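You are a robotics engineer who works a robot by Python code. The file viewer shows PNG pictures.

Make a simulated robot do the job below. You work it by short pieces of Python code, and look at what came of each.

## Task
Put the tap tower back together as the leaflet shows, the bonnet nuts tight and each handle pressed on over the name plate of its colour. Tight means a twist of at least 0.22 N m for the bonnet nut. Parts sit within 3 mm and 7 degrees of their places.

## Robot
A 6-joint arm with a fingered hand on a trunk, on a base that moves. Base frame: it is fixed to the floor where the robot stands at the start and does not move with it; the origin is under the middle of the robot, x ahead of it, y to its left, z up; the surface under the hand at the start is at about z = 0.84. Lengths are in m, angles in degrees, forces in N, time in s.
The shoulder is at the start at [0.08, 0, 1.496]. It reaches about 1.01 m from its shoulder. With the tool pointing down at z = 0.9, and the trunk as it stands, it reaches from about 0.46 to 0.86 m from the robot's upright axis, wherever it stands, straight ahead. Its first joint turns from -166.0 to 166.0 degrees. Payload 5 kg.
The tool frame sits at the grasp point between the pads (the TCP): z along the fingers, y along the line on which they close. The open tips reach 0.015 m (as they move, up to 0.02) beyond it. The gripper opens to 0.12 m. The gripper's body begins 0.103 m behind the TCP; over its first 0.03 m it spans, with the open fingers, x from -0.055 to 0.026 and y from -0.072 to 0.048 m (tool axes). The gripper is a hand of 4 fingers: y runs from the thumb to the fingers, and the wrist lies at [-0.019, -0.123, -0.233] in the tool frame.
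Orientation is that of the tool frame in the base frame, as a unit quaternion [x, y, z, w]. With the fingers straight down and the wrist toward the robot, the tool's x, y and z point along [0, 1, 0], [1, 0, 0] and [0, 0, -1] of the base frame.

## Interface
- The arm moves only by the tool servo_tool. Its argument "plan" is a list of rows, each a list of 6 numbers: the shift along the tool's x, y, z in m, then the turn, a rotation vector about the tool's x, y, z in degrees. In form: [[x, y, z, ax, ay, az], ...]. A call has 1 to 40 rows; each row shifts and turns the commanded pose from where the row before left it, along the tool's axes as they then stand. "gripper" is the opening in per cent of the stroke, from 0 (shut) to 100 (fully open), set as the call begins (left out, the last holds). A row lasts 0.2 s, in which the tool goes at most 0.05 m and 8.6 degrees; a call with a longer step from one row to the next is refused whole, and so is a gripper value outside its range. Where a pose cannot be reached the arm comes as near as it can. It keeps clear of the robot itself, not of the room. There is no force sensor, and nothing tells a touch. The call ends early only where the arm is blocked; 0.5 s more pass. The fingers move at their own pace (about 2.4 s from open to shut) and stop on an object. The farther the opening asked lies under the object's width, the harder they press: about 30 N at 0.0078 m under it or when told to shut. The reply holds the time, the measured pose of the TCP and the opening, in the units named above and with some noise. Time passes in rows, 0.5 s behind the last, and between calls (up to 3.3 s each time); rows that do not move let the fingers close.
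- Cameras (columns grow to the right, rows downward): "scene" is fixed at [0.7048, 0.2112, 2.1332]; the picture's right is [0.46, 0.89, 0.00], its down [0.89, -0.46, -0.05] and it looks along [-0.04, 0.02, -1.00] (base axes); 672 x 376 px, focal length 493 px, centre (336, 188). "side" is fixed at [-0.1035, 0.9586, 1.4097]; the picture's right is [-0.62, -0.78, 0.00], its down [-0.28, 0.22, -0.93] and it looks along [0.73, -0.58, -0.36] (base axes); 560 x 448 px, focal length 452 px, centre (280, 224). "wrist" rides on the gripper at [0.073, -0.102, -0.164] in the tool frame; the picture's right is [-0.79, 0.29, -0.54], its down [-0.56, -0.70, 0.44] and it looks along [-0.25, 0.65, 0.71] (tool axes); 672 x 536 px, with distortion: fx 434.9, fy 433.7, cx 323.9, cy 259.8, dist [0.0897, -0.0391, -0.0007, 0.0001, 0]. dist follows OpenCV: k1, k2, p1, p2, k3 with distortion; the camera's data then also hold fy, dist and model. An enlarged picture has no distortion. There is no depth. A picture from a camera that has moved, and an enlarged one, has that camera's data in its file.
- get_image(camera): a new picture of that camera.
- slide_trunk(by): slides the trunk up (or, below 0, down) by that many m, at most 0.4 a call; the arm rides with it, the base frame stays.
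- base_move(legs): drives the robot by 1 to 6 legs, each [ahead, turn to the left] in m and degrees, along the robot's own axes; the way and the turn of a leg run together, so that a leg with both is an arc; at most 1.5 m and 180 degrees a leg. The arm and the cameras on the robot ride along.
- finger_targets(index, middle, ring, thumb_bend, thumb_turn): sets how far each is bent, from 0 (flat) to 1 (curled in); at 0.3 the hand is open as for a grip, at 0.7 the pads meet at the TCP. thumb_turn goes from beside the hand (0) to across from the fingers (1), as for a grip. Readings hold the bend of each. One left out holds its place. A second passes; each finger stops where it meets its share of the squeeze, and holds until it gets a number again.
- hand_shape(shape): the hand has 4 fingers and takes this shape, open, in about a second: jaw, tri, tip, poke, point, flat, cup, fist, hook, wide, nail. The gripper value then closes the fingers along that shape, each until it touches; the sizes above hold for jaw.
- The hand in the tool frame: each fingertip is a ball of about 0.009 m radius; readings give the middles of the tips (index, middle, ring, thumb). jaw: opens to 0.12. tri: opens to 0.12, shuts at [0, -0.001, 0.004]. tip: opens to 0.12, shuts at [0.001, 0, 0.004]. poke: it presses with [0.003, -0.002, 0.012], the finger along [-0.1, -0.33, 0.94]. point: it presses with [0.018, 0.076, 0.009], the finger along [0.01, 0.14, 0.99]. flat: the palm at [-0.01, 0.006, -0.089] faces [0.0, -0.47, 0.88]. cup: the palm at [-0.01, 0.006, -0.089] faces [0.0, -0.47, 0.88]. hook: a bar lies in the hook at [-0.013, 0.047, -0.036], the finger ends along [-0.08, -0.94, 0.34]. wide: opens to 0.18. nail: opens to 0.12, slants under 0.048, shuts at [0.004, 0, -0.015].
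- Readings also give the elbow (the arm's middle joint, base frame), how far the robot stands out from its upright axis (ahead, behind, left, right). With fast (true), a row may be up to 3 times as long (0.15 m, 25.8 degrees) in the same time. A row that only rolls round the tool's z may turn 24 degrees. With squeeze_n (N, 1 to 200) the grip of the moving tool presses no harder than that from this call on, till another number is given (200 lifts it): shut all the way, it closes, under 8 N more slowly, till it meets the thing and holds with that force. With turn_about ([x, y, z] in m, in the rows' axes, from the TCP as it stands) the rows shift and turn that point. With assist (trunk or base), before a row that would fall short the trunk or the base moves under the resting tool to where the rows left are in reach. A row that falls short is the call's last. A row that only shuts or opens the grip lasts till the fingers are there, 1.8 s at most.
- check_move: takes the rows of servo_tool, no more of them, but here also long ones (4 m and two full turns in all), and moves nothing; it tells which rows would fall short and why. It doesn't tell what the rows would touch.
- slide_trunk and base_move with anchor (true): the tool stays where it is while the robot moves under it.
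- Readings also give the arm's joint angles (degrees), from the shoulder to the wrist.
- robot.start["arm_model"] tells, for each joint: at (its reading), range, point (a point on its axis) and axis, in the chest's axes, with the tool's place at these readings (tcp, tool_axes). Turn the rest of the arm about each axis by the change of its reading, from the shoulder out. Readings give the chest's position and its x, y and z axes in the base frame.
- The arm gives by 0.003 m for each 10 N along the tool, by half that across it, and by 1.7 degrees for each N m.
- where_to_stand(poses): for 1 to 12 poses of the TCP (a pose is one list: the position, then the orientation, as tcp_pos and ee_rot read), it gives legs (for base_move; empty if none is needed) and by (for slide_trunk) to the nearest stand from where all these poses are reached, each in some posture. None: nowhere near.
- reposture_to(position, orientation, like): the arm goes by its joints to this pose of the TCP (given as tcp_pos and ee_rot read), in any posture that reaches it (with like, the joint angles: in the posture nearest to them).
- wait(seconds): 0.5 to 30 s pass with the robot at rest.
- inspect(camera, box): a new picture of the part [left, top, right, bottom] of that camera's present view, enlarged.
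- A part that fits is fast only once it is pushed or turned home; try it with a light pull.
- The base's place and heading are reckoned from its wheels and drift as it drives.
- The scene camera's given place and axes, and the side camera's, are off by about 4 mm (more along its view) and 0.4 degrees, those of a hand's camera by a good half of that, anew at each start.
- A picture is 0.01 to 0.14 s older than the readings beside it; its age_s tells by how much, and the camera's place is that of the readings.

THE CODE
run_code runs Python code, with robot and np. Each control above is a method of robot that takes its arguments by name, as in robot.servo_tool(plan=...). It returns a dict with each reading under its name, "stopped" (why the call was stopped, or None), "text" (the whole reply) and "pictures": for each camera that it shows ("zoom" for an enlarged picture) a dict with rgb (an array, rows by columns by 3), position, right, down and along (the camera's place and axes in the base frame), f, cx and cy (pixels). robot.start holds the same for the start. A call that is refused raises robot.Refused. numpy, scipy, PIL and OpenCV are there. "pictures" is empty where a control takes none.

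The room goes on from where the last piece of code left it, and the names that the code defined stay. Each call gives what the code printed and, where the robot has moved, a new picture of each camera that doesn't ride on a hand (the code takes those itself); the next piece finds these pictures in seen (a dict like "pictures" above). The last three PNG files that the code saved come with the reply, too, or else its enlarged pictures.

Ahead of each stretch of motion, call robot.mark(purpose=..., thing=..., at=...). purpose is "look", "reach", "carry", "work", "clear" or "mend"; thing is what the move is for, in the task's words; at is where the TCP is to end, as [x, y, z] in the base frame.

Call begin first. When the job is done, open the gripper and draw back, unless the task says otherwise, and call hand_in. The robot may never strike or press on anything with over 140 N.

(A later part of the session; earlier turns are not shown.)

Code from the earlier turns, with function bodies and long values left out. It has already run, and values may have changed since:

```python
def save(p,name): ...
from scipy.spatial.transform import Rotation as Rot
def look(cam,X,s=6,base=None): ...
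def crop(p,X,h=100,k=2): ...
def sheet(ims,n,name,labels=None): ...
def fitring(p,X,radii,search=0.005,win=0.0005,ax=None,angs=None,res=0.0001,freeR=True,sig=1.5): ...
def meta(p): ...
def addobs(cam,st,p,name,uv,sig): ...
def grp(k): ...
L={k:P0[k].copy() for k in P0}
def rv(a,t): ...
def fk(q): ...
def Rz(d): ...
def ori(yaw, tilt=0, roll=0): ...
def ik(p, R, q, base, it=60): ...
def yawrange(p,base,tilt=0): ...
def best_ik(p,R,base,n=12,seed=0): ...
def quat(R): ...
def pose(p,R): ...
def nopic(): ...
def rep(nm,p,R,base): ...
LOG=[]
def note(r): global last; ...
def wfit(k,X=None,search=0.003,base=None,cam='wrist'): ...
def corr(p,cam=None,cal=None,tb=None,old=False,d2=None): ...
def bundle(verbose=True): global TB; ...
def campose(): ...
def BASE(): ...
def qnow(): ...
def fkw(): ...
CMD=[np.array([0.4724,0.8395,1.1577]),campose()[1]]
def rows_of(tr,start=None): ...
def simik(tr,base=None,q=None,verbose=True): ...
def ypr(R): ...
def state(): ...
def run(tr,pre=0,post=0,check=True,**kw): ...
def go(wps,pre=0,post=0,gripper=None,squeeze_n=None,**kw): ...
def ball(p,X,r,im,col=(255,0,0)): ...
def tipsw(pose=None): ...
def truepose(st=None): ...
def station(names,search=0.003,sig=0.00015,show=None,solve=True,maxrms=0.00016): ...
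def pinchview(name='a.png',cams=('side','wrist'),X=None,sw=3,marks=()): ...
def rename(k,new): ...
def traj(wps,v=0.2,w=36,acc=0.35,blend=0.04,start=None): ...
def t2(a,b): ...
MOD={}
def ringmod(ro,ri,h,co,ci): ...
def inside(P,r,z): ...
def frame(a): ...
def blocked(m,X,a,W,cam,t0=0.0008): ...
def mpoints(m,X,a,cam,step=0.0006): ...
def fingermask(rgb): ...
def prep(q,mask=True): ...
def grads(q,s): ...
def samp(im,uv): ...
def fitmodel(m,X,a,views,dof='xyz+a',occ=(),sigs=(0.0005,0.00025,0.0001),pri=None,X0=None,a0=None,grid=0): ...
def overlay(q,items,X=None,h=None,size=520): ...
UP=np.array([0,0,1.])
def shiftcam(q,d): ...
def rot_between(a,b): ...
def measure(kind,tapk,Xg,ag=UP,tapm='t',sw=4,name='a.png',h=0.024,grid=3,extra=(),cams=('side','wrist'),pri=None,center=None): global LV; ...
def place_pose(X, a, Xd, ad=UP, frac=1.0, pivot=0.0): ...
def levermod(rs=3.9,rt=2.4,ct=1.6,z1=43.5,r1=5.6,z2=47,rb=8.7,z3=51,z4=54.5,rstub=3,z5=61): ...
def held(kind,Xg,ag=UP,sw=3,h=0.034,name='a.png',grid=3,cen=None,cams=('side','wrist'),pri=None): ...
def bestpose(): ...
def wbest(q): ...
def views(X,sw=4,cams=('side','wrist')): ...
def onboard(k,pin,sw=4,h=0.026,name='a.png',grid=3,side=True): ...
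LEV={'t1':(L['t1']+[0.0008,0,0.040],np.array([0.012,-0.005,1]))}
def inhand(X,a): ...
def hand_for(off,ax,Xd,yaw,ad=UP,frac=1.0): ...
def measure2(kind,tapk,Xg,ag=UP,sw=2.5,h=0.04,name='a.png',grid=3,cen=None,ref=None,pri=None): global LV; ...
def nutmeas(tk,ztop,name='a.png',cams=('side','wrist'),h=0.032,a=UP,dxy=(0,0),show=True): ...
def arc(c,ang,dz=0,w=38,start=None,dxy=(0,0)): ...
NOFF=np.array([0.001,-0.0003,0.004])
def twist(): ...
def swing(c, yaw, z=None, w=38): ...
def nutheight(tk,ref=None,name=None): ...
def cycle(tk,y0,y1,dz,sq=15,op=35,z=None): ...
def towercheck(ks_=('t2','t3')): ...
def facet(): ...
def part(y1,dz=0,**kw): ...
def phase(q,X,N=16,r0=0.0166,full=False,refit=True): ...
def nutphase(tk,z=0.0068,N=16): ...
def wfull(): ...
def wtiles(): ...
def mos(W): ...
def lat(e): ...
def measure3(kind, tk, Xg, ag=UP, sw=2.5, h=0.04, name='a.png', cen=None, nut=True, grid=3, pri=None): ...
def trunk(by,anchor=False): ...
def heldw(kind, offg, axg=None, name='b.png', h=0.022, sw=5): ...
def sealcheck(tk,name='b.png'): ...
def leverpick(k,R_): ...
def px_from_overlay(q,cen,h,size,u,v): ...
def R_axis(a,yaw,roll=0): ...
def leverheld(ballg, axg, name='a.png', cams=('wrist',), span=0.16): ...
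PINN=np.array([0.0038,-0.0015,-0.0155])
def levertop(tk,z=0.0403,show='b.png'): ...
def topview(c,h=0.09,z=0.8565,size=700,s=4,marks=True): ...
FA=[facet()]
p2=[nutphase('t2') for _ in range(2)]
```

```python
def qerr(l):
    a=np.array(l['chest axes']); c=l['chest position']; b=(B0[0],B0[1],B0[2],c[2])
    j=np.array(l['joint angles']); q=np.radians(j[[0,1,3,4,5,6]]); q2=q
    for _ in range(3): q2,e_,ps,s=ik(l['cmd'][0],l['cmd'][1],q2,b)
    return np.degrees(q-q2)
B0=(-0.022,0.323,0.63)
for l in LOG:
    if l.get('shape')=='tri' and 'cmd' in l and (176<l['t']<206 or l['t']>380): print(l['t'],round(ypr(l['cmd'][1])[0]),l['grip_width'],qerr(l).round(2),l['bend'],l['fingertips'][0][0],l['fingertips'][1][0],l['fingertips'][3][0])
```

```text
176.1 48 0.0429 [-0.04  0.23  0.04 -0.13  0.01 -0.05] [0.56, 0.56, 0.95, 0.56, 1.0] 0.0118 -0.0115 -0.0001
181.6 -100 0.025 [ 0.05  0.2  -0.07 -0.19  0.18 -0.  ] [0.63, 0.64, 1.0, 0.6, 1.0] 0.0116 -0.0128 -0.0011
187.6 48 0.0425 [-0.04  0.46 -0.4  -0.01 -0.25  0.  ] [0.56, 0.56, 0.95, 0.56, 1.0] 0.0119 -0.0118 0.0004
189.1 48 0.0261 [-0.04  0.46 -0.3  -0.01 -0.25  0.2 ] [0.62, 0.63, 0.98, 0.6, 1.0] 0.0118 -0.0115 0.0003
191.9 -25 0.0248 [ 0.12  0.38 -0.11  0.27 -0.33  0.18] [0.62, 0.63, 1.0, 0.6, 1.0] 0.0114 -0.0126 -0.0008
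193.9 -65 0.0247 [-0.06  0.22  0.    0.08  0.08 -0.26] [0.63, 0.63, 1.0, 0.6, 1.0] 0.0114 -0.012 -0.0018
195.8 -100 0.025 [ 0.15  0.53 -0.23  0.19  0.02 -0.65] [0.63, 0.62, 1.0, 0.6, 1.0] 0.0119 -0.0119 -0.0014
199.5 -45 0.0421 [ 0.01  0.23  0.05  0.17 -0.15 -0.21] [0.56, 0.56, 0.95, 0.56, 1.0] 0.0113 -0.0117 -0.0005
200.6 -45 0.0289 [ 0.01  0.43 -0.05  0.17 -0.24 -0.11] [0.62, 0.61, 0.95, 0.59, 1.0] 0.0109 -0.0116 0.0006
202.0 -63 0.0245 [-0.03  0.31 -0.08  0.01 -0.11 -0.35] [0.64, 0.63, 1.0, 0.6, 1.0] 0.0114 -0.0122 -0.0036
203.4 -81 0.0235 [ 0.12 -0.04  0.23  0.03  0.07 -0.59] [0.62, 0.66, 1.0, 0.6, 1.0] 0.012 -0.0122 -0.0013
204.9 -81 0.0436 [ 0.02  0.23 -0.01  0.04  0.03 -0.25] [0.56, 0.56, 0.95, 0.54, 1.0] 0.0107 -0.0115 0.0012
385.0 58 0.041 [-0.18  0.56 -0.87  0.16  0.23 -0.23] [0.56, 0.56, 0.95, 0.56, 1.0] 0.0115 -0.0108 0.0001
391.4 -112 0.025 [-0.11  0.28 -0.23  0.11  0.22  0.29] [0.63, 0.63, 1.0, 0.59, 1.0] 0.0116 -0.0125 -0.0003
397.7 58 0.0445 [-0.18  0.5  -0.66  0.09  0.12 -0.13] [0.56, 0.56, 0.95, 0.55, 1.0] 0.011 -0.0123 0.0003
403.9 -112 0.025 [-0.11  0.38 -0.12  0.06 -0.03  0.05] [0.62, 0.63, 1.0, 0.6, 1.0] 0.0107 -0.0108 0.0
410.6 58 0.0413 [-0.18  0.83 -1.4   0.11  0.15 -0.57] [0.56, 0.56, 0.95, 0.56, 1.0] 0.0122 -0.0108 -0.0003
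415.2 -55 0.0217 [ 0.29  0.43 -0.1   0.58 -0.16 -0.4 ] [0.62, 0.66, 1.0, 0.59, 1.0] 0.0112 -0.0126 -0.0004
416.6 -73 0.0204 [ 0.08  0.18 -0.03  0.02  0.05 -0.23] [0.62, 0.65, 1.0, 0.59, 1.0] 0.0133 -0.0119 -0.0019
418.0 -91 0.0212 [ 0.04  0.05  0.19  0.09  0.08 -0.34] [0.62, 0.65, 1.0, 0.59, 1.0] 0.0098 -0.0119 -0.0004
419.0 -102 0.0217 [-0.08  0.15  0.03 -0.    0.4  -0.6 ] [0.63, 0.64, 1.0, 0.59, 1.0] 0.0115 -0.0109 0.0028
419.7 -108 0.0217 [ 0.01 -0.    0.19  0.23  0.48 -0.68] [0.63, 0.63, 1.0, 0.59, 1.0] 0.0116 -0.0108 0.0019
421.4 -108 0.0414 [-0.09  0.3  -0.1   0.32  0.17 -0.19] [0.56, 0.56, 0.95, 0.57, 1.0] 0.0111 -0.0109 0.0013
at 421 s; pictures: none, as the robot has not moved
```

```python
CN1=np.r_[L['t1'][:2]-[0.0008,0.0],1.0775]
def nutpose(c,yaw,dz=0,tilt=0): 
    R=ori(yaw,tilt); return c+[0,0,dz]-R@NOFF,R
p1,R1=nutpose(CN1,-40)
wps=[(CMD[0]+[0,0,0.058],ori(-88),0.1),(p1+[0,0,0.058],ori(-50,3)),(p1,R1,0.07)]
tr=traj(wps,v=0.15,blend=[0.008,0.008,0]); simik(tr)
q=qnow()
for pp,RR in tr:
    q,e_,ps,s=ik(pp,RR,q,BASE()); print(pp.round(3),ypr(RR).round(),np.degrees(q).round(),round(e_*1e3,1))
```

```text
rows 15 ikerr 0.0 maxdq 7 limit margin 5 min elbow z 1.10 sv 0.140 q_end [ 31.  19. 116.  -6. -98.   7.]
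[ 0.593 -0.039  1.086] [-107.   -0.    0.] [  24.   39.   81.  -39. -110.   66.] 0.0
[ 0.593 -0.039  1.097] [-103.   -0.    0.] [  24.   39.   83.  -39. -109.   61.] 0.0
[ 0.593 -0.039  1.114] [-97.  -0.   0.] [  25.   39.   87.  -37. -109.   55.] 0.0
[ 0.593 -0.039  1.133] [-90.  -0.   0.] [  26.   39.   91.  -35. -109.   47.] 0.0
[ 0.587 -0.029  1.14 ] [-84.   0.   0.] [  26.   37.   97.  -33. -108.   41.] 0.0
[ 0.578 -0.015  1.14 ] [-77.   1.   0.] [  26.   33.  102.  -30. -107.   35.] 0.0
[ 0.569 -0.001  1.14 ] [-70.   1.   0.] [  26.   31.  108.  -27. -107.   30.] 0.0
[0.56  0.014 1.14 ] [-63.   2.   0.] [  26.   28.  112.  -23. -106.   24.] 0.0
[0.551 0.028 1.14 ] [-56.   3.   0.] [  27.   26.  117.  -20. -106.   19.] 0.0
[0.545 0.039 1.139] [-51.   3.   0.] [  27.   24.  120.  -16. -106.   15.] 0.0
[0.543 0.042 1.129] [-48.   2.  -0.] [  28.   23.  120.  -14. -104.   13.] 0.0
[0.543 0.042 1.116] [-46.   2.  -0.] [  29.   22.  119.  -11. -103.   12.] 0.0
[0.543 0.042 1.103] [-44.   1.  -0.] [  29.   21.  118.   -9. -101.   10.] 0.0
[0.543 0.042 1.09 ] [-41.   0.  -0.] [ 30.  20. 117.  -7. -99.   8.] 0.0
[0.543 0.042 1.082] [-40.  -0.   0.] [ 31.  19. 116.  -6. -98.   7.] 0.0
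at 421 s; pictures: none, as the robot has not moved
```

```python
robot.mark(purpose='reach',thing='bonnet nut',at=p1.tolist())
run(tr,gripper=38)
p,R=bestpose(); print('nut axis in tool',R.T@(L['t1']+[0,0,0.0068]-p),twist(),qerr(LOG[-1]).round(2)); print(nutphase('t1'),nutphase('t1')); nutheight('t1')
FA=[facet()]; sheet(FA,1,'a.png')
```

```text
rows 15 ikerr 0.0 maxdq 7 limit margin 5 min elbow z 1.10 sv 0.140 q_end [ 31.  19. 116.  -6. -98.   7.]
t 424.8 cmd [0.5431 0.0415 1.0815] [-40.  -0.   0.] | read-cmd [3.  1.5 3.7] cam-cmd [2.8 1.2 0.9] [-0.09 -0.03  0.19] fk-cmd [1.1 1.6 1.1] chest 1.4724
  grip 0.0433 tips [0.0114, 0.0318, 0.0056] [-0.0005, -0.0322, 0.0039] stopped None
nut axis in tool [-0.001  -0.0004  0.0005] [-0.0718  0.0819  0.2585] [-0.16  0.27 -0.19  0.01 -0.11 -0.13]
(np.float64(22.0), 69.51) (np.float64(22.0), 65.58)
  nut edge height 6.45 mm (strength 46, cols 81)
at 425 s; pictures: scene, side, a.png
```

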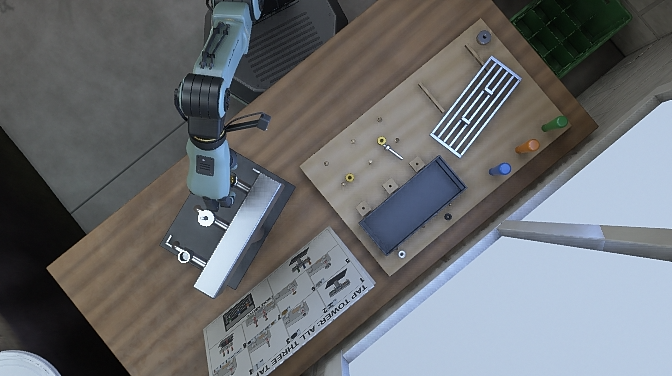

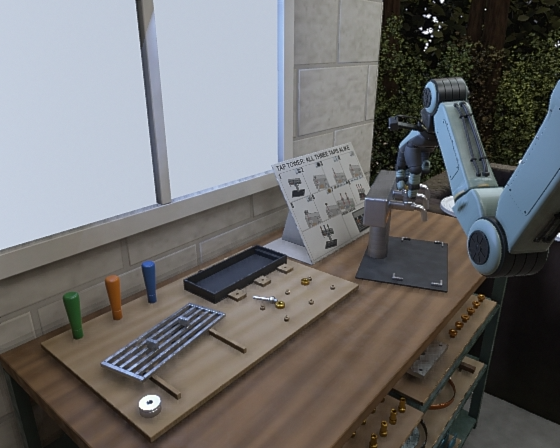

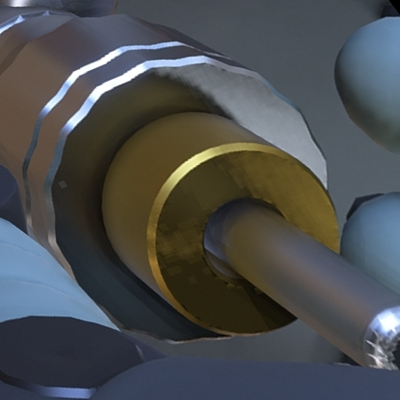

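```python
robot.mark(purpose='work',thing='bonnet nut',at=p1.tolist())
CN=CN1.copy()
go([(CMD[0]+[-0.0005,-0.0003,-0.0015],CMD[1])],v=0.02,post=4,gripper=0,squeeze_n=30); print(twist(),qerr(LOG[-1]).round(2),nutphase('t1'))
CN=CMD[0]+CMD[1]@NOFF
for y1 in (-55,-70):
    part(y1,0); print('   ',qerr(LOG[-1]).round(2),nutphase('t1')); FA.append(facet())
sheet(FA,3,'a.png')
```

```text
rows 1 ikerr 0.0 maxdq 0 limit margin 17 min elbow z 1.10 sv 0.174 q_end [ 31.  19. 116.  -6. -98.   7.]
t 426.3 cmd [0.5426 0.0412 1.08  ] [-40.  -0.   0.] | read-cmd [-0.1  2.3  1. ] cam-cmd [1.2 1.8 2.5] [-0.19  0.03  0.36] fk-cmd [0.7 3.2 1.5] chest 1.4729
  grip 0.0241 tips [0.0116, 0.0215, 0.0043] [-0.0004, -0.0221, 0.0031] stopped None
[-0.1284  0.0774  0.3242] [-0.23  0.18 -0.01 -0.03 -0.11 -0.12] (np.float64(0.0), 53.91)
yaw -55 t 427.5 stop None [0.9999, 0.0114, -0.0003] grip 0.0231 tips [0.0129, 0.0208, 0.0034] [-0.0126, 0.0233, 0.0041] [-0.0031, -0.0214, 0.0031] twist [0.4  0.05 0.88] true-cmd [3.5 3.5 1.3]
    [ 0.13  0.42 -0.27  0.87 -0.21 -0.47] (np.float64(19.0), 77.52)
yaw -70 t 428.6 stop None [0.9999, 0.0108, -0.0006] grip 0.0232 tips [0.0129, 0.0208, 0.0034] [-0.0126, 0.0233, 0.0041] [-0.0039, -0.0215, 0.0028] twist [ 0.16 -0.34  1.21] true-cmd [4.  3.2 1.3]
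    [-0.05  0.12  0.07  0.85  0.36 -0.59] (np.float64(19.0), 53.67)
at 429 s; pictures: scene, side, a.png
```

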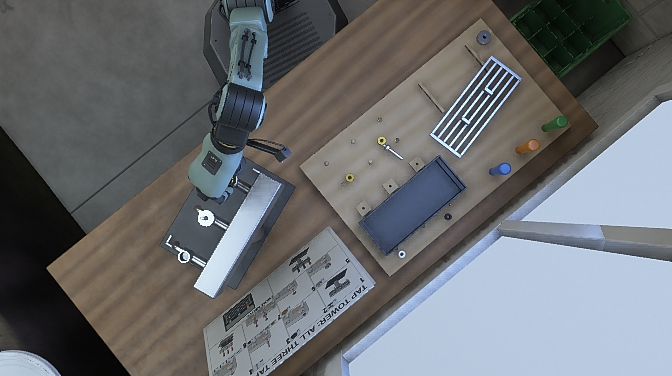

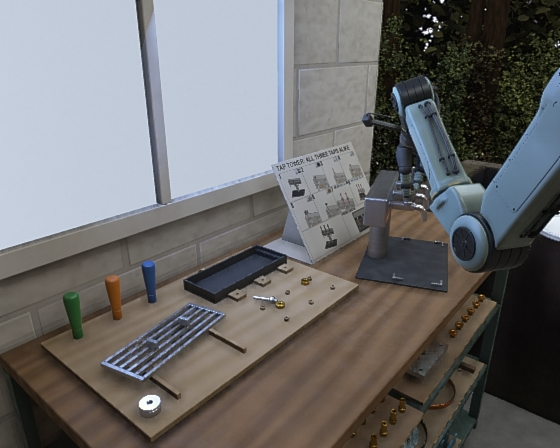

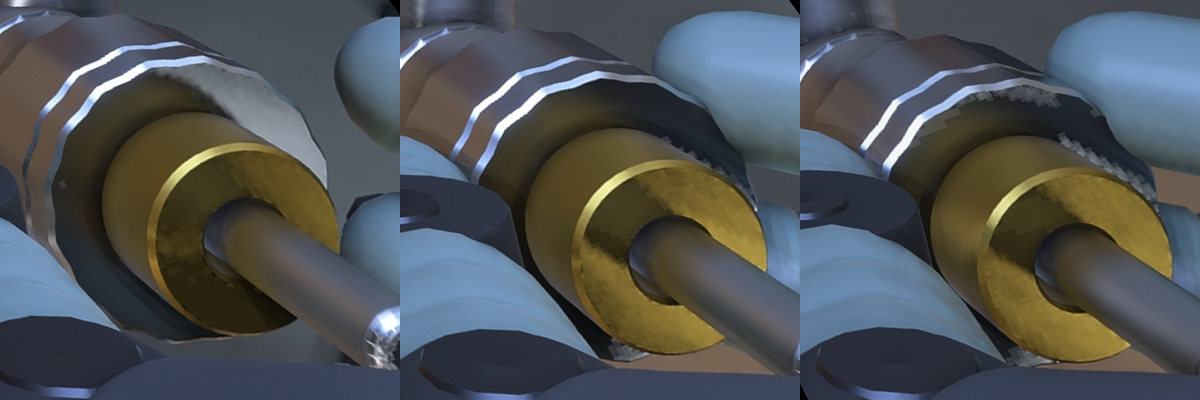

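```python
robot.mark(purpose='clear',thing='bonnet nut',at=(CMD[0]+[0,0,0.06]).tolist())
run([],post=1,gripper=36); print(twist(),qerr(LOG[-1]).round(2),nutphase('t1'))
R=ori(18,0,2); pg=np.r_[L['cB'][:2],0]-np.r_[(R@PINN)[:2],0]+[0,0,0.8495]
robot.mark(purpose='reach',thing='brass collar',at=pg.tolist())
wps=[(CMD[0]+[0,0.0,0.06],ori(-60,3),0.12),(np.array([0.585,0.17,1.13]),ori(-25,4,1)),(pg+[-0.01,-0.02,0.14],ori(12,0,2)),(pg+[0,0,0.065],R)]
go(wps,v=0.2,blend=[0.012,0.06,0.04,0])
note(robot.hand_shape(shape='nail'))
go([(pg+[0,0,0.003],R)],v=0.05,gripper=27,pre=4)
e=onboard('cB',PINN)
```

```text
t 430.1 cmd [0.5422 0.0416 1.08  ] [-70.  -0.   0.] | read-cmd [1.8 1.6 1.1] cam-cmd [3.7 1.5 3. ] [ 0.08 -0.28  0.55] fk-cmd [2.9 1.8 1.2] chest 1.4724
  grip 0.0443 tips [0.0111, 0.0306, 0.0036] [0.0002, -0.0318, 0.0047] stopped None
[ 0.1046 -0.2618  0.517 ] [-0.05  0.21 -0.13  0.35  0.17 -0.18] (np.float64(21.0), 77.81)
rows 17 ikerr 0.1 maxdq 6 limit margin 8 min elbow z 1.09 sv 0.149 q_end [ 13.  17.  88.  20. -74. -30.]
t 433.9 cmd [0.6523 0.284  0.9145] [18. -0.  2.] | read-cmd [2.5 1.2 3.4] cam-cmd [3.  1.2 1.6] [0.03 0.22 0.17] fk-cmd [3.  1.8 2. ] chest 1.4724
  grip 0.0439 tips [0.0111, 0.0306, 0.0036] [0.0002, -0.0318, 0.0047] stopped None
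rows 7 ikerr 0.1 maxdq 2 limit margin 42 min elbow z 1.09 sv 0.132 q_end [ 13.  17.  78.  21. -64. -34.]
t 439.1 cmd [0.6523 0.284  0.8525] [18. -0.  2.] | read-cmd [1.5 0.8 2.8] cam-cmd [2.7 2.  2.5] [0.02 0.21 0.16] fk-cmd [3.2 2.6 2.9] chest 1.4724
  grip 0.0331 tips [0.0024, 0.0249, -0.0147] [0.0032, -0.0257, -0.0169] stopped None
cB seen-L [-0.48 -0.43  0.  ] part-pinch [-3.07 -2.31 -4.45] tool [-1.39 -3.63  4.41] score 0.93 true-cmd [2.6 1.9 2.7]
at 439 s; pictures: scene, side, a.png
```

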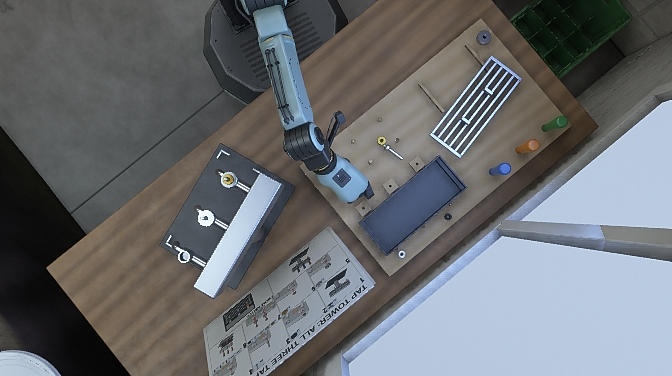

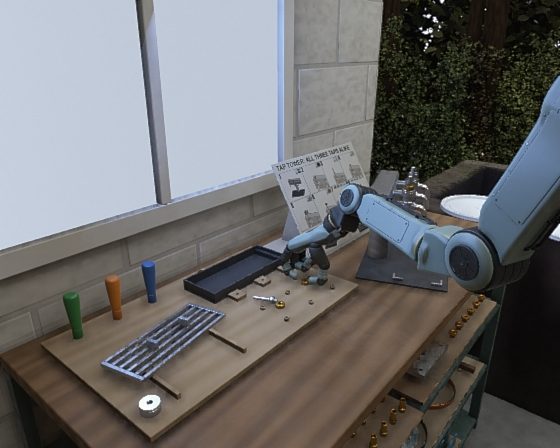

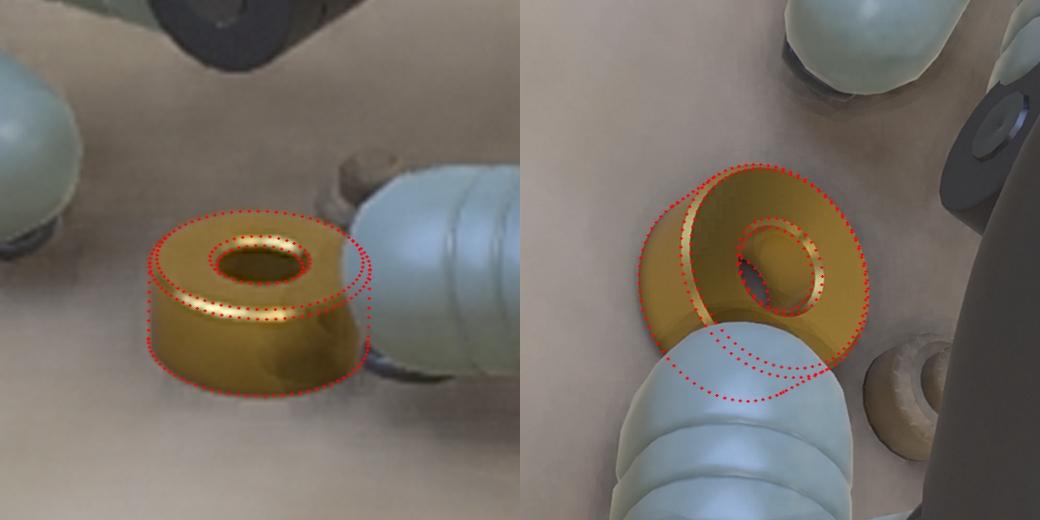

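```python
go([(CMD[0]+np.r_[e[:2],-0.0038],CMD[1])],v=0.025)
e=onboard('cB',PINN,name='b.png'); print(last['chest axes'][0])
if np.linalg.norm(e[:2])<0.0016:
    run([],post=1,gripper=0,squeeze_n=5)
    robot.mark(purpose='carry',thing='brass collar',at=(L['t2']+[0,0,0.0]).tolist())
    go([(CMD[0]+[0,0,0.03],CMD[1])],v=0.04)
    X,a=held('c',L['cB']+[0,0,0.03],sw=4,h=0.028)
    off,ax=inhand(X,a); print(off,ax)
```

```text
rows 2 ikerr 0.1 maxdq 1 limit margin 51 min elbow z 1.09 sv 0.131 q_end [ 13.  16.  78.  22. -64. -34.]
t 439.9 cmd [0.6492 0.2817 0.8487] [18. -0.  2.] | read-cmd [2.5 3.  2.8] cam-cmd [2.4 2.  2.1] [0.03 0.13 0.11] fk-cmd [2.3 1.8 1.7] chest 1.4724
  grip 0.0331 tips [0.0024, 0.0249, -0.0147] [0.0032, -0.0257, -0.0169] stopped None
cB seen-L [-1.49  0.71  0.  ] part-pinch [-0.86  0.8  -0.05] tool [ 1.03 -0.57  0.09] score 1.1 true-cmd [2.4 2.2 2.1]
[0.9999, 0.011, -0.0001]
t 441.2 cmd [0.6492 0.2817 0.8487] [18. -0.  2.] | read-cmd [2.4 3.3 2.8] cam-cmd [2.2 2.4 2.1] [0.   0.14 0.13] fk-cmd [2.8 2.8 2.3] chest 1.4723
  grip 0.0179 tips [0.0054, 0.0164, -0.0148] [0.0027, -0.0205, -0.0172] stopped None
rows 5 ikerr 0.1 maxdq 1 limit margin 46 min elbow z 1.09 sv 0.132 q_end [ 13.  17.  83.  21. -69. -32.]
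t 442.7 cmd [0.6492 0.2817 0.8787] [18. -0.  2.] | read-cmd [2.6 1.5 2.9] cam-cmd [2.6 1.9 2.4] [-0.02  0.14  0.25] fk-cmd [2.2 2.9 2.2] chest 1.4724
  grip 0.0133 tips [0.0052, 0.0146, -0.015] [0.0031, -0.0187, -0.0149] stopped None
held [0.6477 0.2871 0.8929] d [-2.1  0.4 -3.5] axis [ 0.025 -0.011  1.   ] tilt 1.6 tool [ 0.005  -0.0029 -0.0116] score 1.3
[ 0.0047 -0.0028 -0.0115] [ 0.0172  0.0179 -0.9997]
at 443 s; pictures: scene, side, b.png, a.png
```

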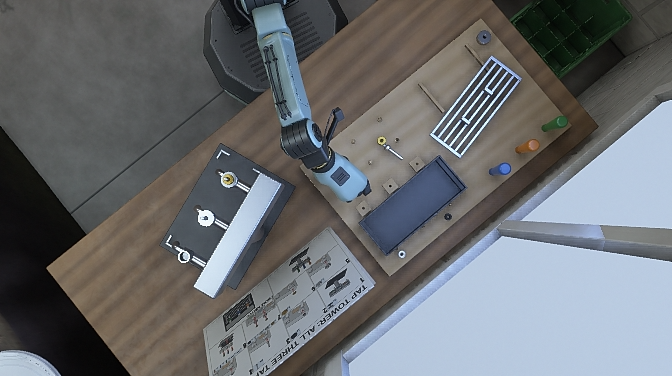

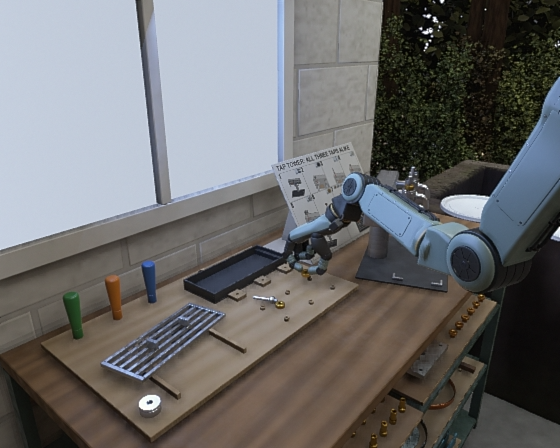

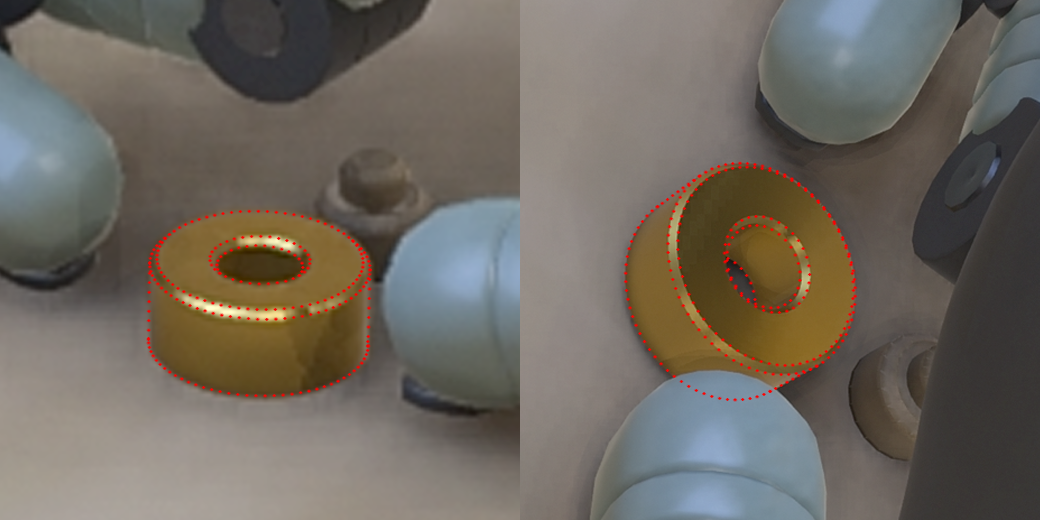

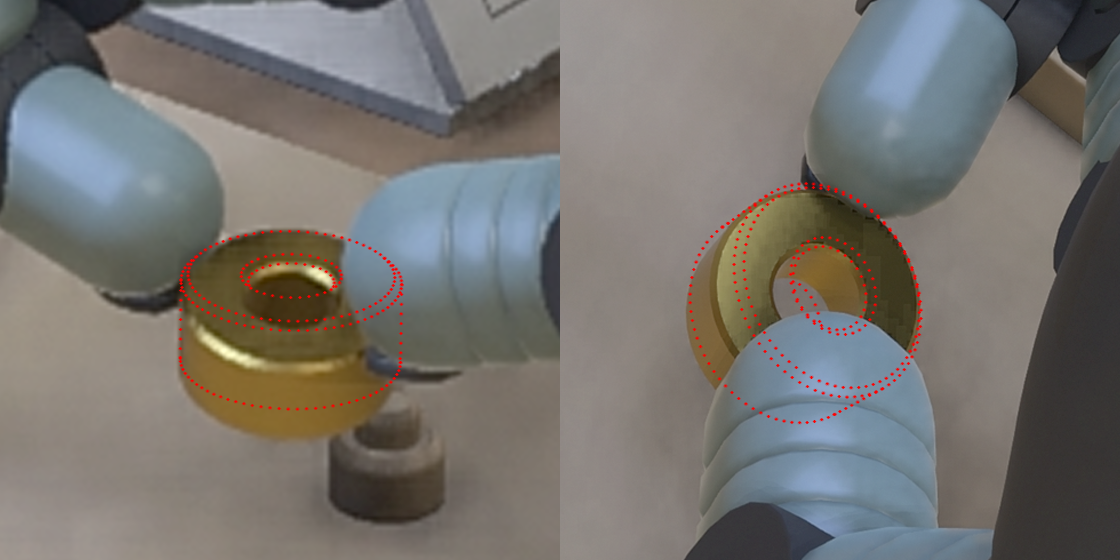

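```python
def heldm(kind,Xg,tilts=(0,12,24,-12),**kw):
    p,R=bestpose(); hb=MOD[kind]['P'][:,1].min(); cen=Xg+UP*hb/2; V=views(cen,kw.get('sw',4)); best=None
    for t in tilts:
        ag=UP*np.cos(np.radians(t))+np.r_[R[:2,0],0]*np.sin(np.radians(t))
        X,a,s=fitmodel(MOD[kind],cen-ag*hb/2,ag,V,'xyz+a',grid=3)
        if best is None or s>best[2]: best=(X,a,s)
    X,a,s=best; print('held',X,'axis',a.round(3),'tilt',np.degrees(np.arccos(a[2])).round(1),'tool',(R.T@(X-p)).round(4),(R.T@a).round(3),'score',round(s,2))
    sheet([overlay(q,[(MOD[kind],X,a)],cen,kw.get('h',0.028),560) for q in V],len(V),kw.get('name','a.png')); return X,a
X,a=heldm('c',X+[0,0,-0.001]); off,ax=inhand(X,a)
```

```text
held [0.6471 0.2876 0.8911] axis [-0.194  0.145  0.97 ] tilt 14.0 tool [ 0.0052 -0.0032 -0.0097] [ 0.233 -0.141 -0.962] score 2.15
at 443 s; pictures: a.png
```

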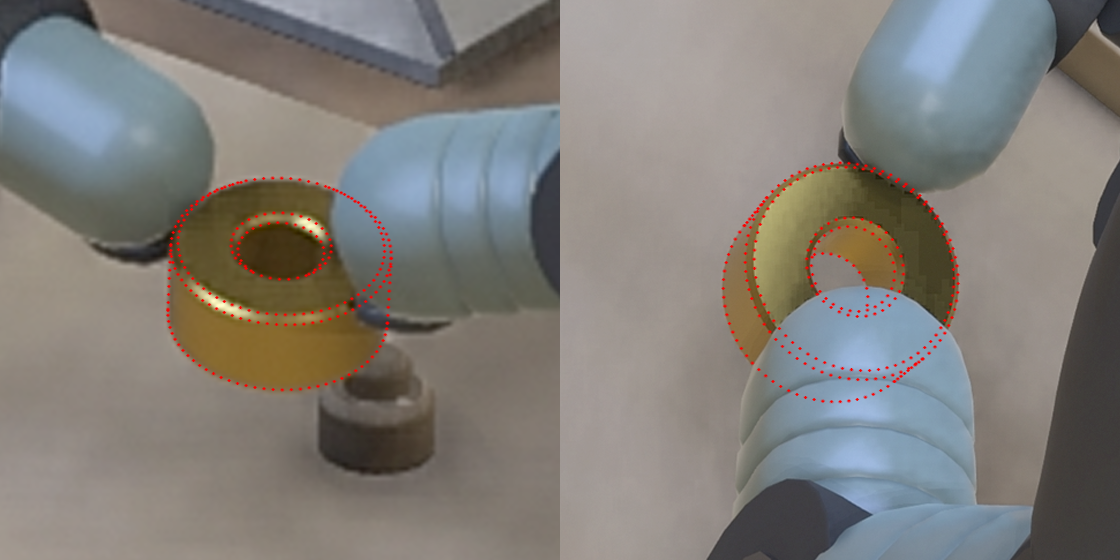

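```python
note(robot.wait(seconds=1.5)); print(last['grip_width'],last['fingertips'])
X2,a2=heldm('c',X,tilts=(12,20)); print((X2-X)*1e3)
q=corr(look('side',X,s=6)); sheet([crop(q,X,70,5)],1,'b.png')
```

```text
0.0133 [[0.0052, 0.0146, -0.015], [-0.0109, -0.0039, -0.0672], [-0.0328, -0.0059, -0.0754], [0.0031, -0.0187, -0.0149]]
held [0.6467 0.2878 0.8917] axis [-0.186  0.148  0.971] tilt 13.7 tool [ 0.0056 -0.0034 -0.0103] [ 0.233 -0.133 -0.963] score 2.19
[-0.3707  0.2768  0.6293]
at 444 s; pictures: scene, side, a.png, b.png
```

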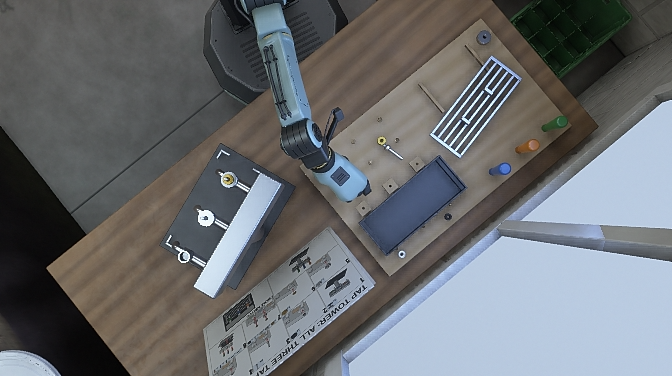

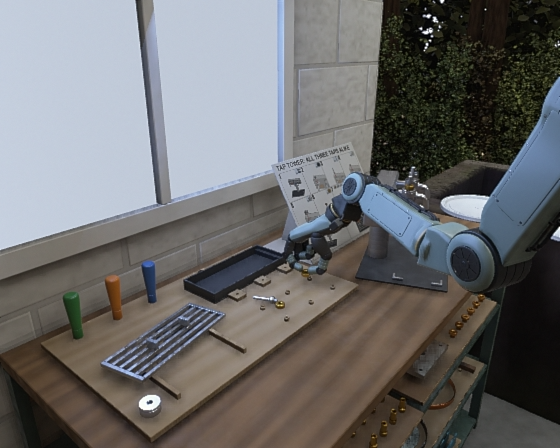

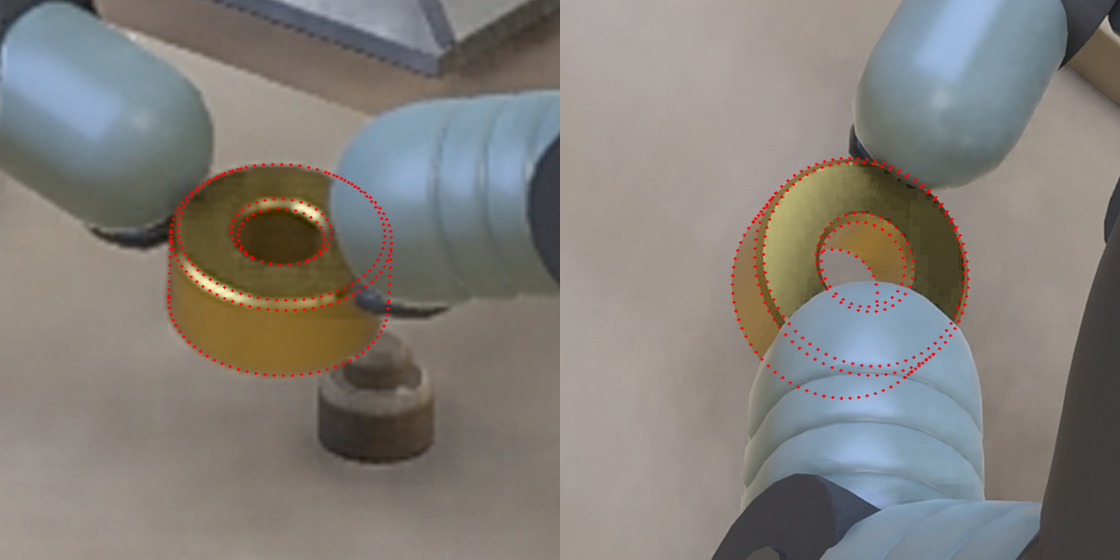

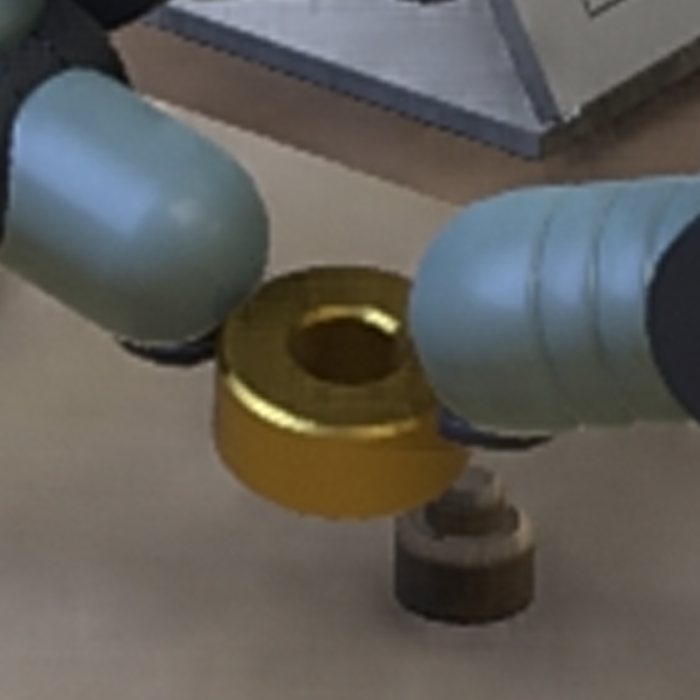

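```python
off,ax=inhand((X+X2)/2,(a+a2)/np.linalg.norm(a+a2)); hb=-0.010
LEV['t2']=levertop('t2',show=None)
Xd=LEV['t2'][0]+[0,0,0.006-hb]
p,R=hand_for(off,ax,Xd,8); print(p,ypr(R))
bias=np.array([0.0025,0.0018,0.0015]); p=p-bias
wps=[(CMD[0]+[0.0,-0.01,0.10],CMD[1]),(np.array([0.635,0.17,1.145]),ori(12,0,7)),(p+[0.003,0.012,0.018],R),(p,R,0.05)]
go(wps,v=0.18,acc=0.3,blend=[0.08,0.08,0.015,0])
X,a=measure3('c','t2',Xd,nut=True)
```

```text
lever top [-0.08  0.1  40.3 ] 1.73
[ 0.5974 -0.0404  1.121 ] [ 8.9381 -7.8662 13.5813]
rows 18 ikerr 0.1 maxdq 6 limit margin 6 min elbow z 1.09 sv 0.120 q_end [  45.   48.   71.   32. -107.  -36.]
t 448.3 cmd [ 0.5949 -0.0422  1.1195] [ 8.9 -7.9 13.6] | read-cmd [3.3 1.7 2.5] cam-cmd [2.9 2.8 1.2] [0.06 0.16 0.34] fk-cmd [3.6 1.4 0.7] chest 1.4724
  grip 0.0133 tips [0.0052, 0.0146, -0.015] [0.0031, -0.0187, -0.0149] stopped None
wrist shift [-0.03  1.23 -0.01] 0.72 | part top-tap [ 1.25 -1.01 55.43] bottom-levertop [ 1.4  -1.15  5.13] axis [-0.007  0.004  1.   ] tilt 0.5 score 2.09
at 448 s; pictures: scene, side, a.png
```

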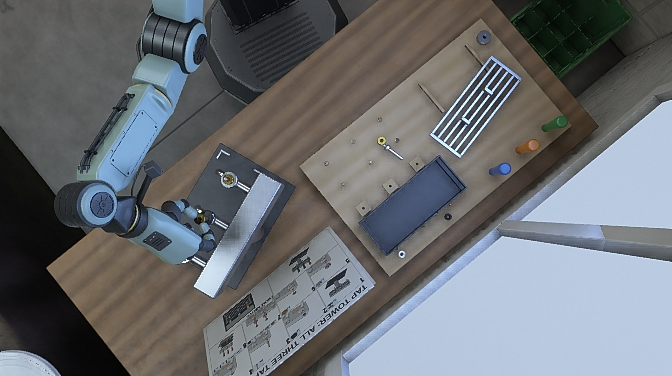

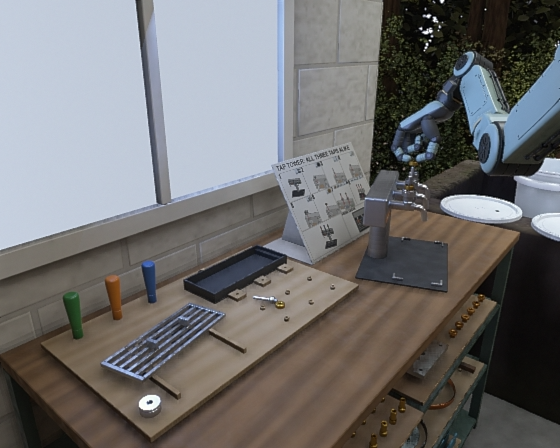

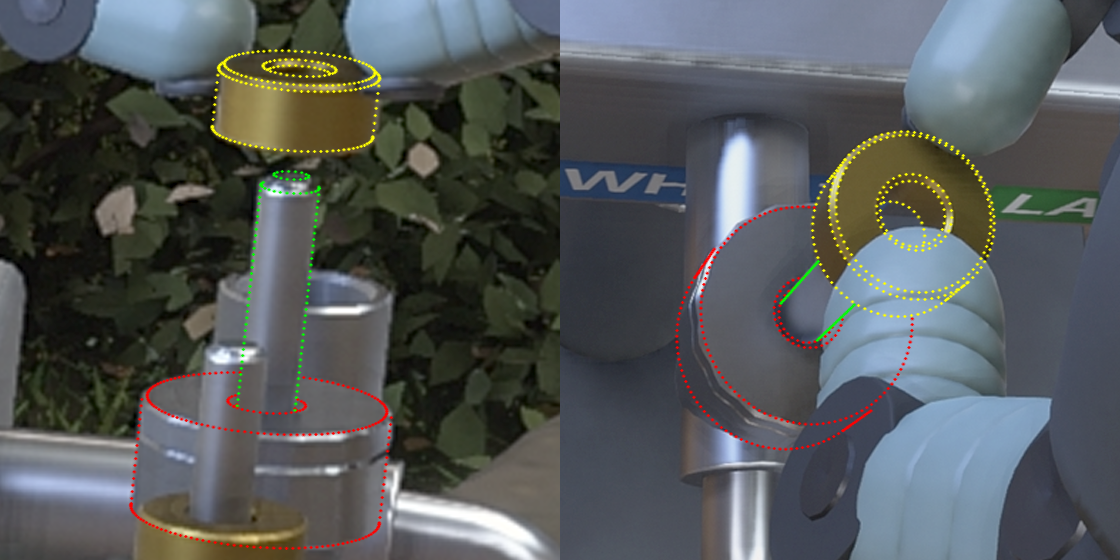

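```python
p1=CMD[0]+[-0.0013,0.0008,-0.003]; p2=p1+[0,0,-0.012]
go([(p1,CMD[1],0.02),(p2,CMD[1],0.02)],blend=0.0006)
X,a=measure3('c','t2',L['t2']+[0,0,0.0405],nut=True); print(last['chest axes'][0])
```

```text
rows 5 ikerr 0.0 maxdq 1 limit margin 9 min elbow z 1.22 sv 0.119 q_end [  45.   47.   70.   32. -105.  -37.]
t 449.7 cmd [ 0.5936 -0.0414  1.1045] [ 8.9 -7.9 13.6] | read-cmd [3.3 0.6 2. ] cam-cmd [3.2 1.4 1. ] [0.03 0.13 0.27] fk-cmd [4.3 1.4 1.6] chest 1.4724
  grip 0.0133 tips [0.0052, 0.0146, -0.015] [0.0031, -0.0187, -0.0149] stopped None
wrist shift [0.03 0.67 0.03] 0.7 | part top-tap [ 0.14 -0.29 40.99] bottom-levertop [-0.03 -0.27 -9.31] axis [ 0.025 -0.012  1.   ] tilt 1.6 score 2.06
[0.9999, 0.011, 0.0]
at 450 s; pictures: scene, side, a.png
```

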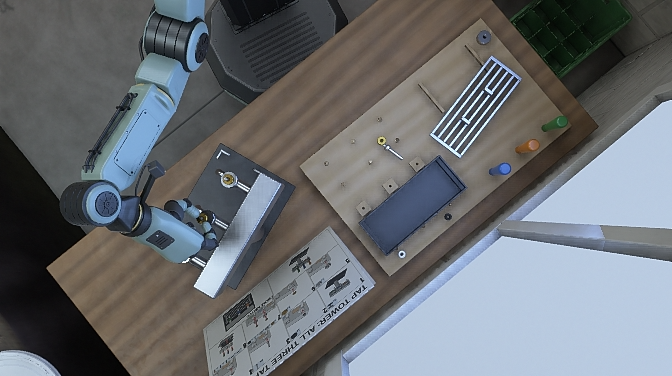

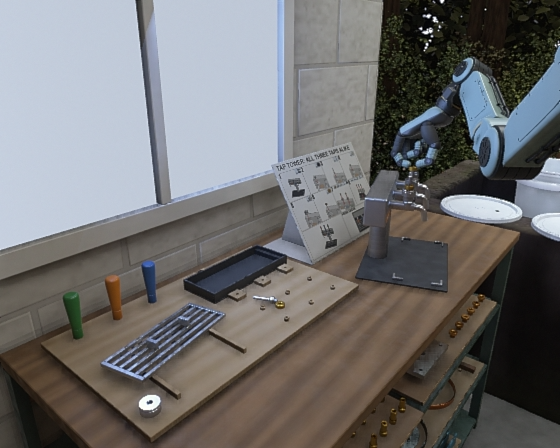

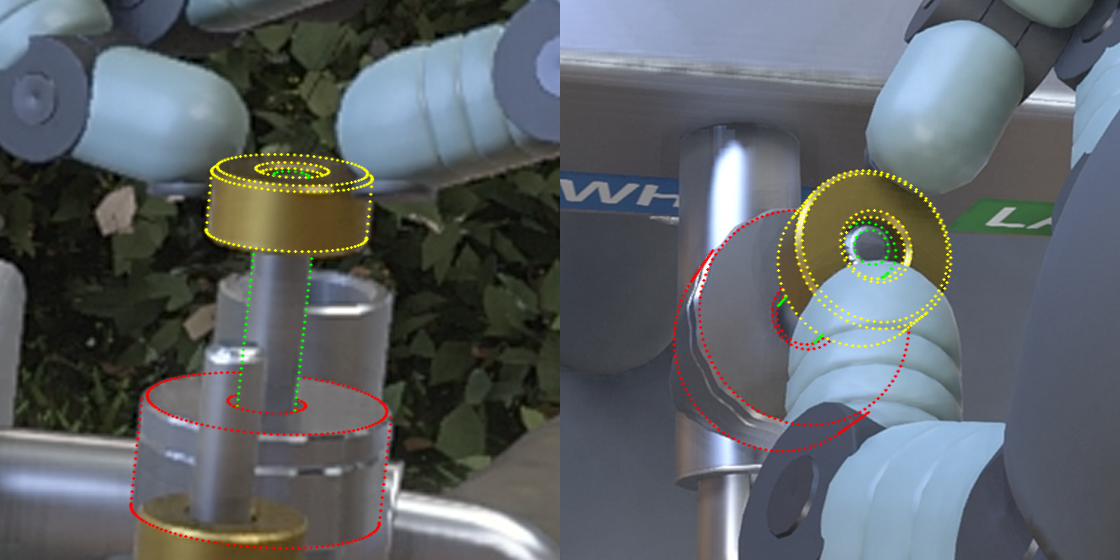

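```python
go([(CMD[0]+[0,0,-0.0235],CMD[1])],v=0.035)
X,a=measure3('c','t2',L['t2']+[0,0,0.0175],nut=True,name='b.png'); print(last['chest axes'][0])
if (X-L['t2'])[2]<0.0205:
    robot.mark(purpose='clear',thing='brass collar',at=(CMD[0]+[0,0,0.06]).tolist())
    run([],post=1,gripper=23)
    X,a=measure3('c','t2',L['t2']+[0,0,0.0168],nut=True)
```

```text
rows 4 ikerr 0.1 maxdq 1 limit margin 10 min elbow z 1.21 sv 0.116 q_end [  45.   45.   69.   31. -103.  -38.]
t 450.8 cmd [ 0.5936 -0.0414  1.081 ] [ 8.9 -7.9 13.6] | read-cmd [3.8 2.5 2.1] cam-cmd [2.7 2.  2.1] [-0.05  0.19  0.24] fk-cmd [3.4 2.1 1.3] chest 1.4724
  grip 0.0133 tips [0.0052, 0.0147, -0.0137] [0.0031, -0.0187, -0.0149] stopped None
wrist shift [-0.56  0.77 -0.36] 0.65 | part top-tap [ 0.73  0.71 17.19] bottom-levertop [  0.81   0.53 -33.11] axis [0.001 0.008 1.   ] tilt 0.5 score 1.68
[0.9999, 0.011, -0.0001]
t 452.0 cmd [ 0.5936 -0.0414  1.081 ] [ 8.9 -7.9 13.6] | read-cmd [3.8 2.4 2.4] cam-cmd [2.7 1.9 2.5] [-0.08  0.15  0.21] fk-cmd [3.4 2.1 1.3] chest 1.4724
  grip 0.0264 tips [0.0033, 0.0224, -0.0137] [0.0028, -0.0245, -0.0161] stopped None
wrist shift [-0.75  0.75 -0.48] 0.65 | part top-tap [ 0.69  0.35 16.92] bottom-levertop [  1.02   0.2  -33.38] axis [-0.026  0.005  1.   ] tilt 1.5 score 1.59
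at 452 s; pictures: scene, side, b.png, a.png
```

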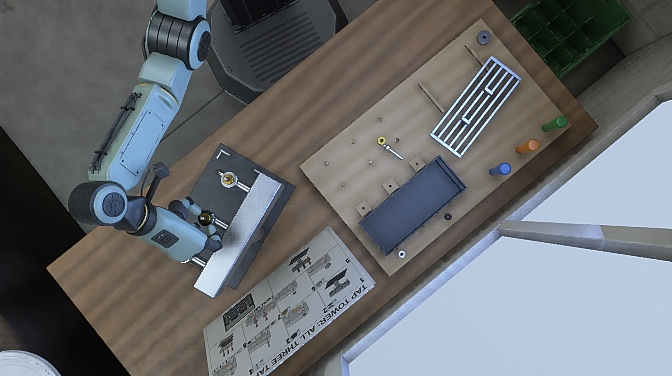

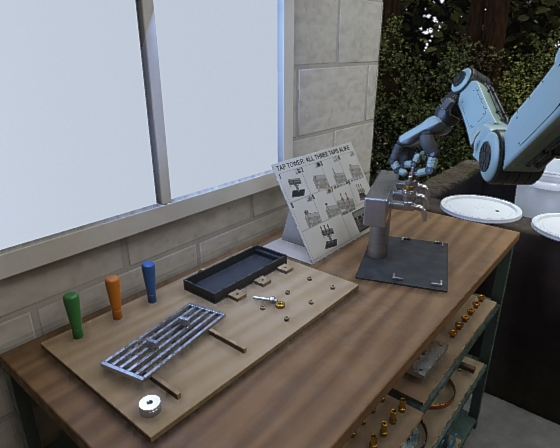

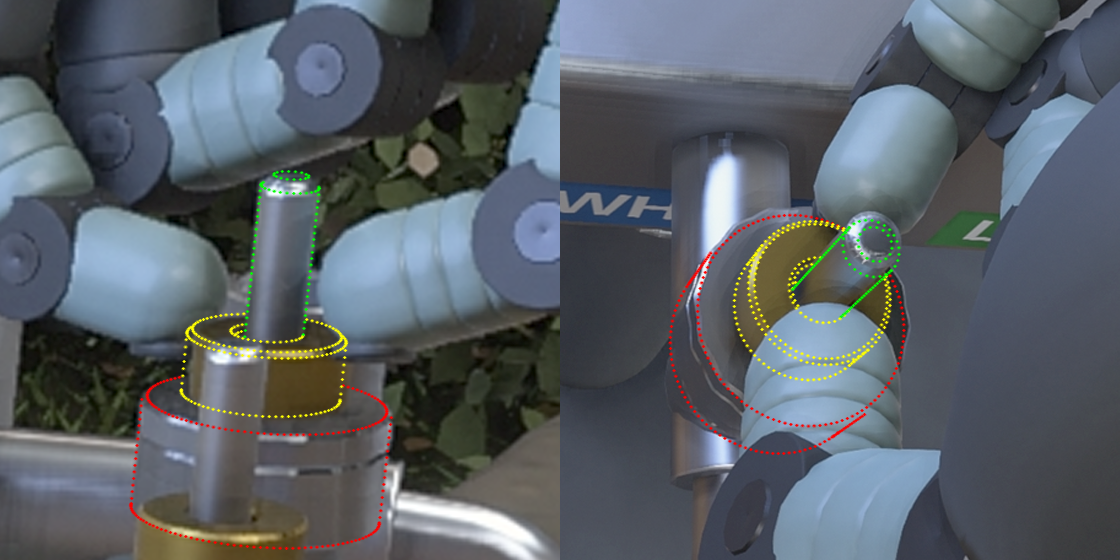

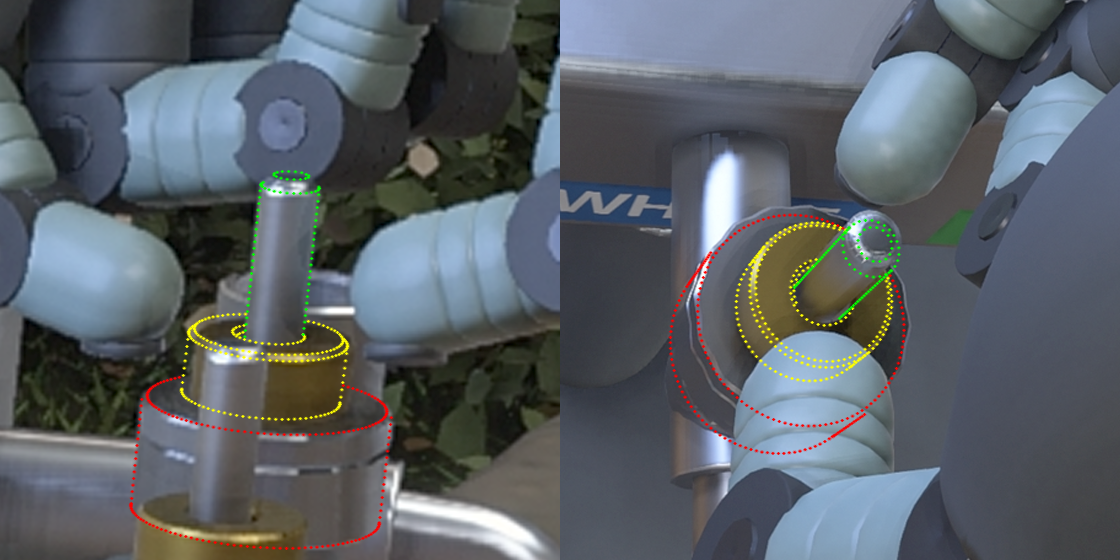

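```python
a_,B_,ps,axs=fk(np.zeros(6)); print(ps.round(3),a_.round(3))
def reach(p,R,base,q0=None):
    best=None
    for q0 in ([0,50,40,60,-80,-100],[0,50,40,-60,-80,100],[0,60,30,30,-80,-130],[0,50,40,0,-80,0]):
        q,e_,ps,s=ik(p,R,np.radians(q0),base,100)
        if e_<1e-3 and (best is None or s>best[2]): best=(q,ps,s)
    return best
for k in ('sC','wC'):
  for yaw,roll in ((102,-15),(102,-25),(95,-20),(90,-25),(102,-35),(-78,0),(-72,0),(-72,5)):
    R=ori(yaw,0,roll); p=L[k]+[0,0,0.002]-R@PINN; o=[]
    for ch in (1.1,1.2,1.3,1.4):
        r=reach(p,R,BASE()[:3]+(ch,)); o.append(r and (np.degrees(r[0]).round().astype(int).tolist(),round(r[2],3),round(r[1][2][2],2)))
    print(k,yaw,roll,o)
```

```text
[[ 0.08  -0.     0.105]
 [ 0.08  -0.     0.   ]
 [ 0.119 -0.    -0.407]
 [ 0.08  -0.    -0.516]
 [ 0.08  -0.    -0.747]
 [ 0.08  -0.    -0.817]] [ 0.038  0.019 -1.007]
sC 102 -15 [None, None, None, None]
sC 102 -25 [None, None, None, None]
sC 95 -20 [None, None, None, None]
sC 90 -25 [([-1, 70, 40, 36, -85, -92], np.float64(0.06), np.float64(0.99)), ([-1, 65, 33, 38, -76, -99], np.float64(0.045), np.float64(1.06)), None, None]
sC 102 -35 [([1, 67, 44, 43, -86, -107], np.float64(0.068), np.float64(0.97)), ([1, 62, 37, 45, -77, -116], np.float64(0.052), np.float64(1.04)), None, None]
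sC -78 0 [None, None, None, None]
sC -72 0 [None, None, None, None]
sC -72 5 [None, None, None, None]
wC 102 -15 [None, None, None, None]
wC 102 -25 [None, None, None, None]
wC 95 -20 [None, None, None, None]
wC 90 -25 [None, None, None, None]
wC 102 -35 [None, None, None, None]
wC -78 0 [None, None, None, None]
wC -72 0 [None, None, None, None]
wC -72 5 [None, None, None, None]
at 452 s; pictures: none, as the robot has not moved
```

```python
sheet([topview(np.array([0.86,0.37]),h=0.14,z=0.862,size=700,s=3),topview(np.array([0.86,0.37]),h=0.14,z=0.885,size=700,s=3)],2,'a.png')
q=corr(look('side',np.array([0.87,0.25,0.95]),s=2)); save(q,'b.png')
S=corr(robot.get_image(camera='scene')['pictures']['scene'],'scene'); D=corr(robot.get_image(camera='side')['pictures']['side'],'side')
```

```text
at 452 s; pictures: a.png, b.png
```

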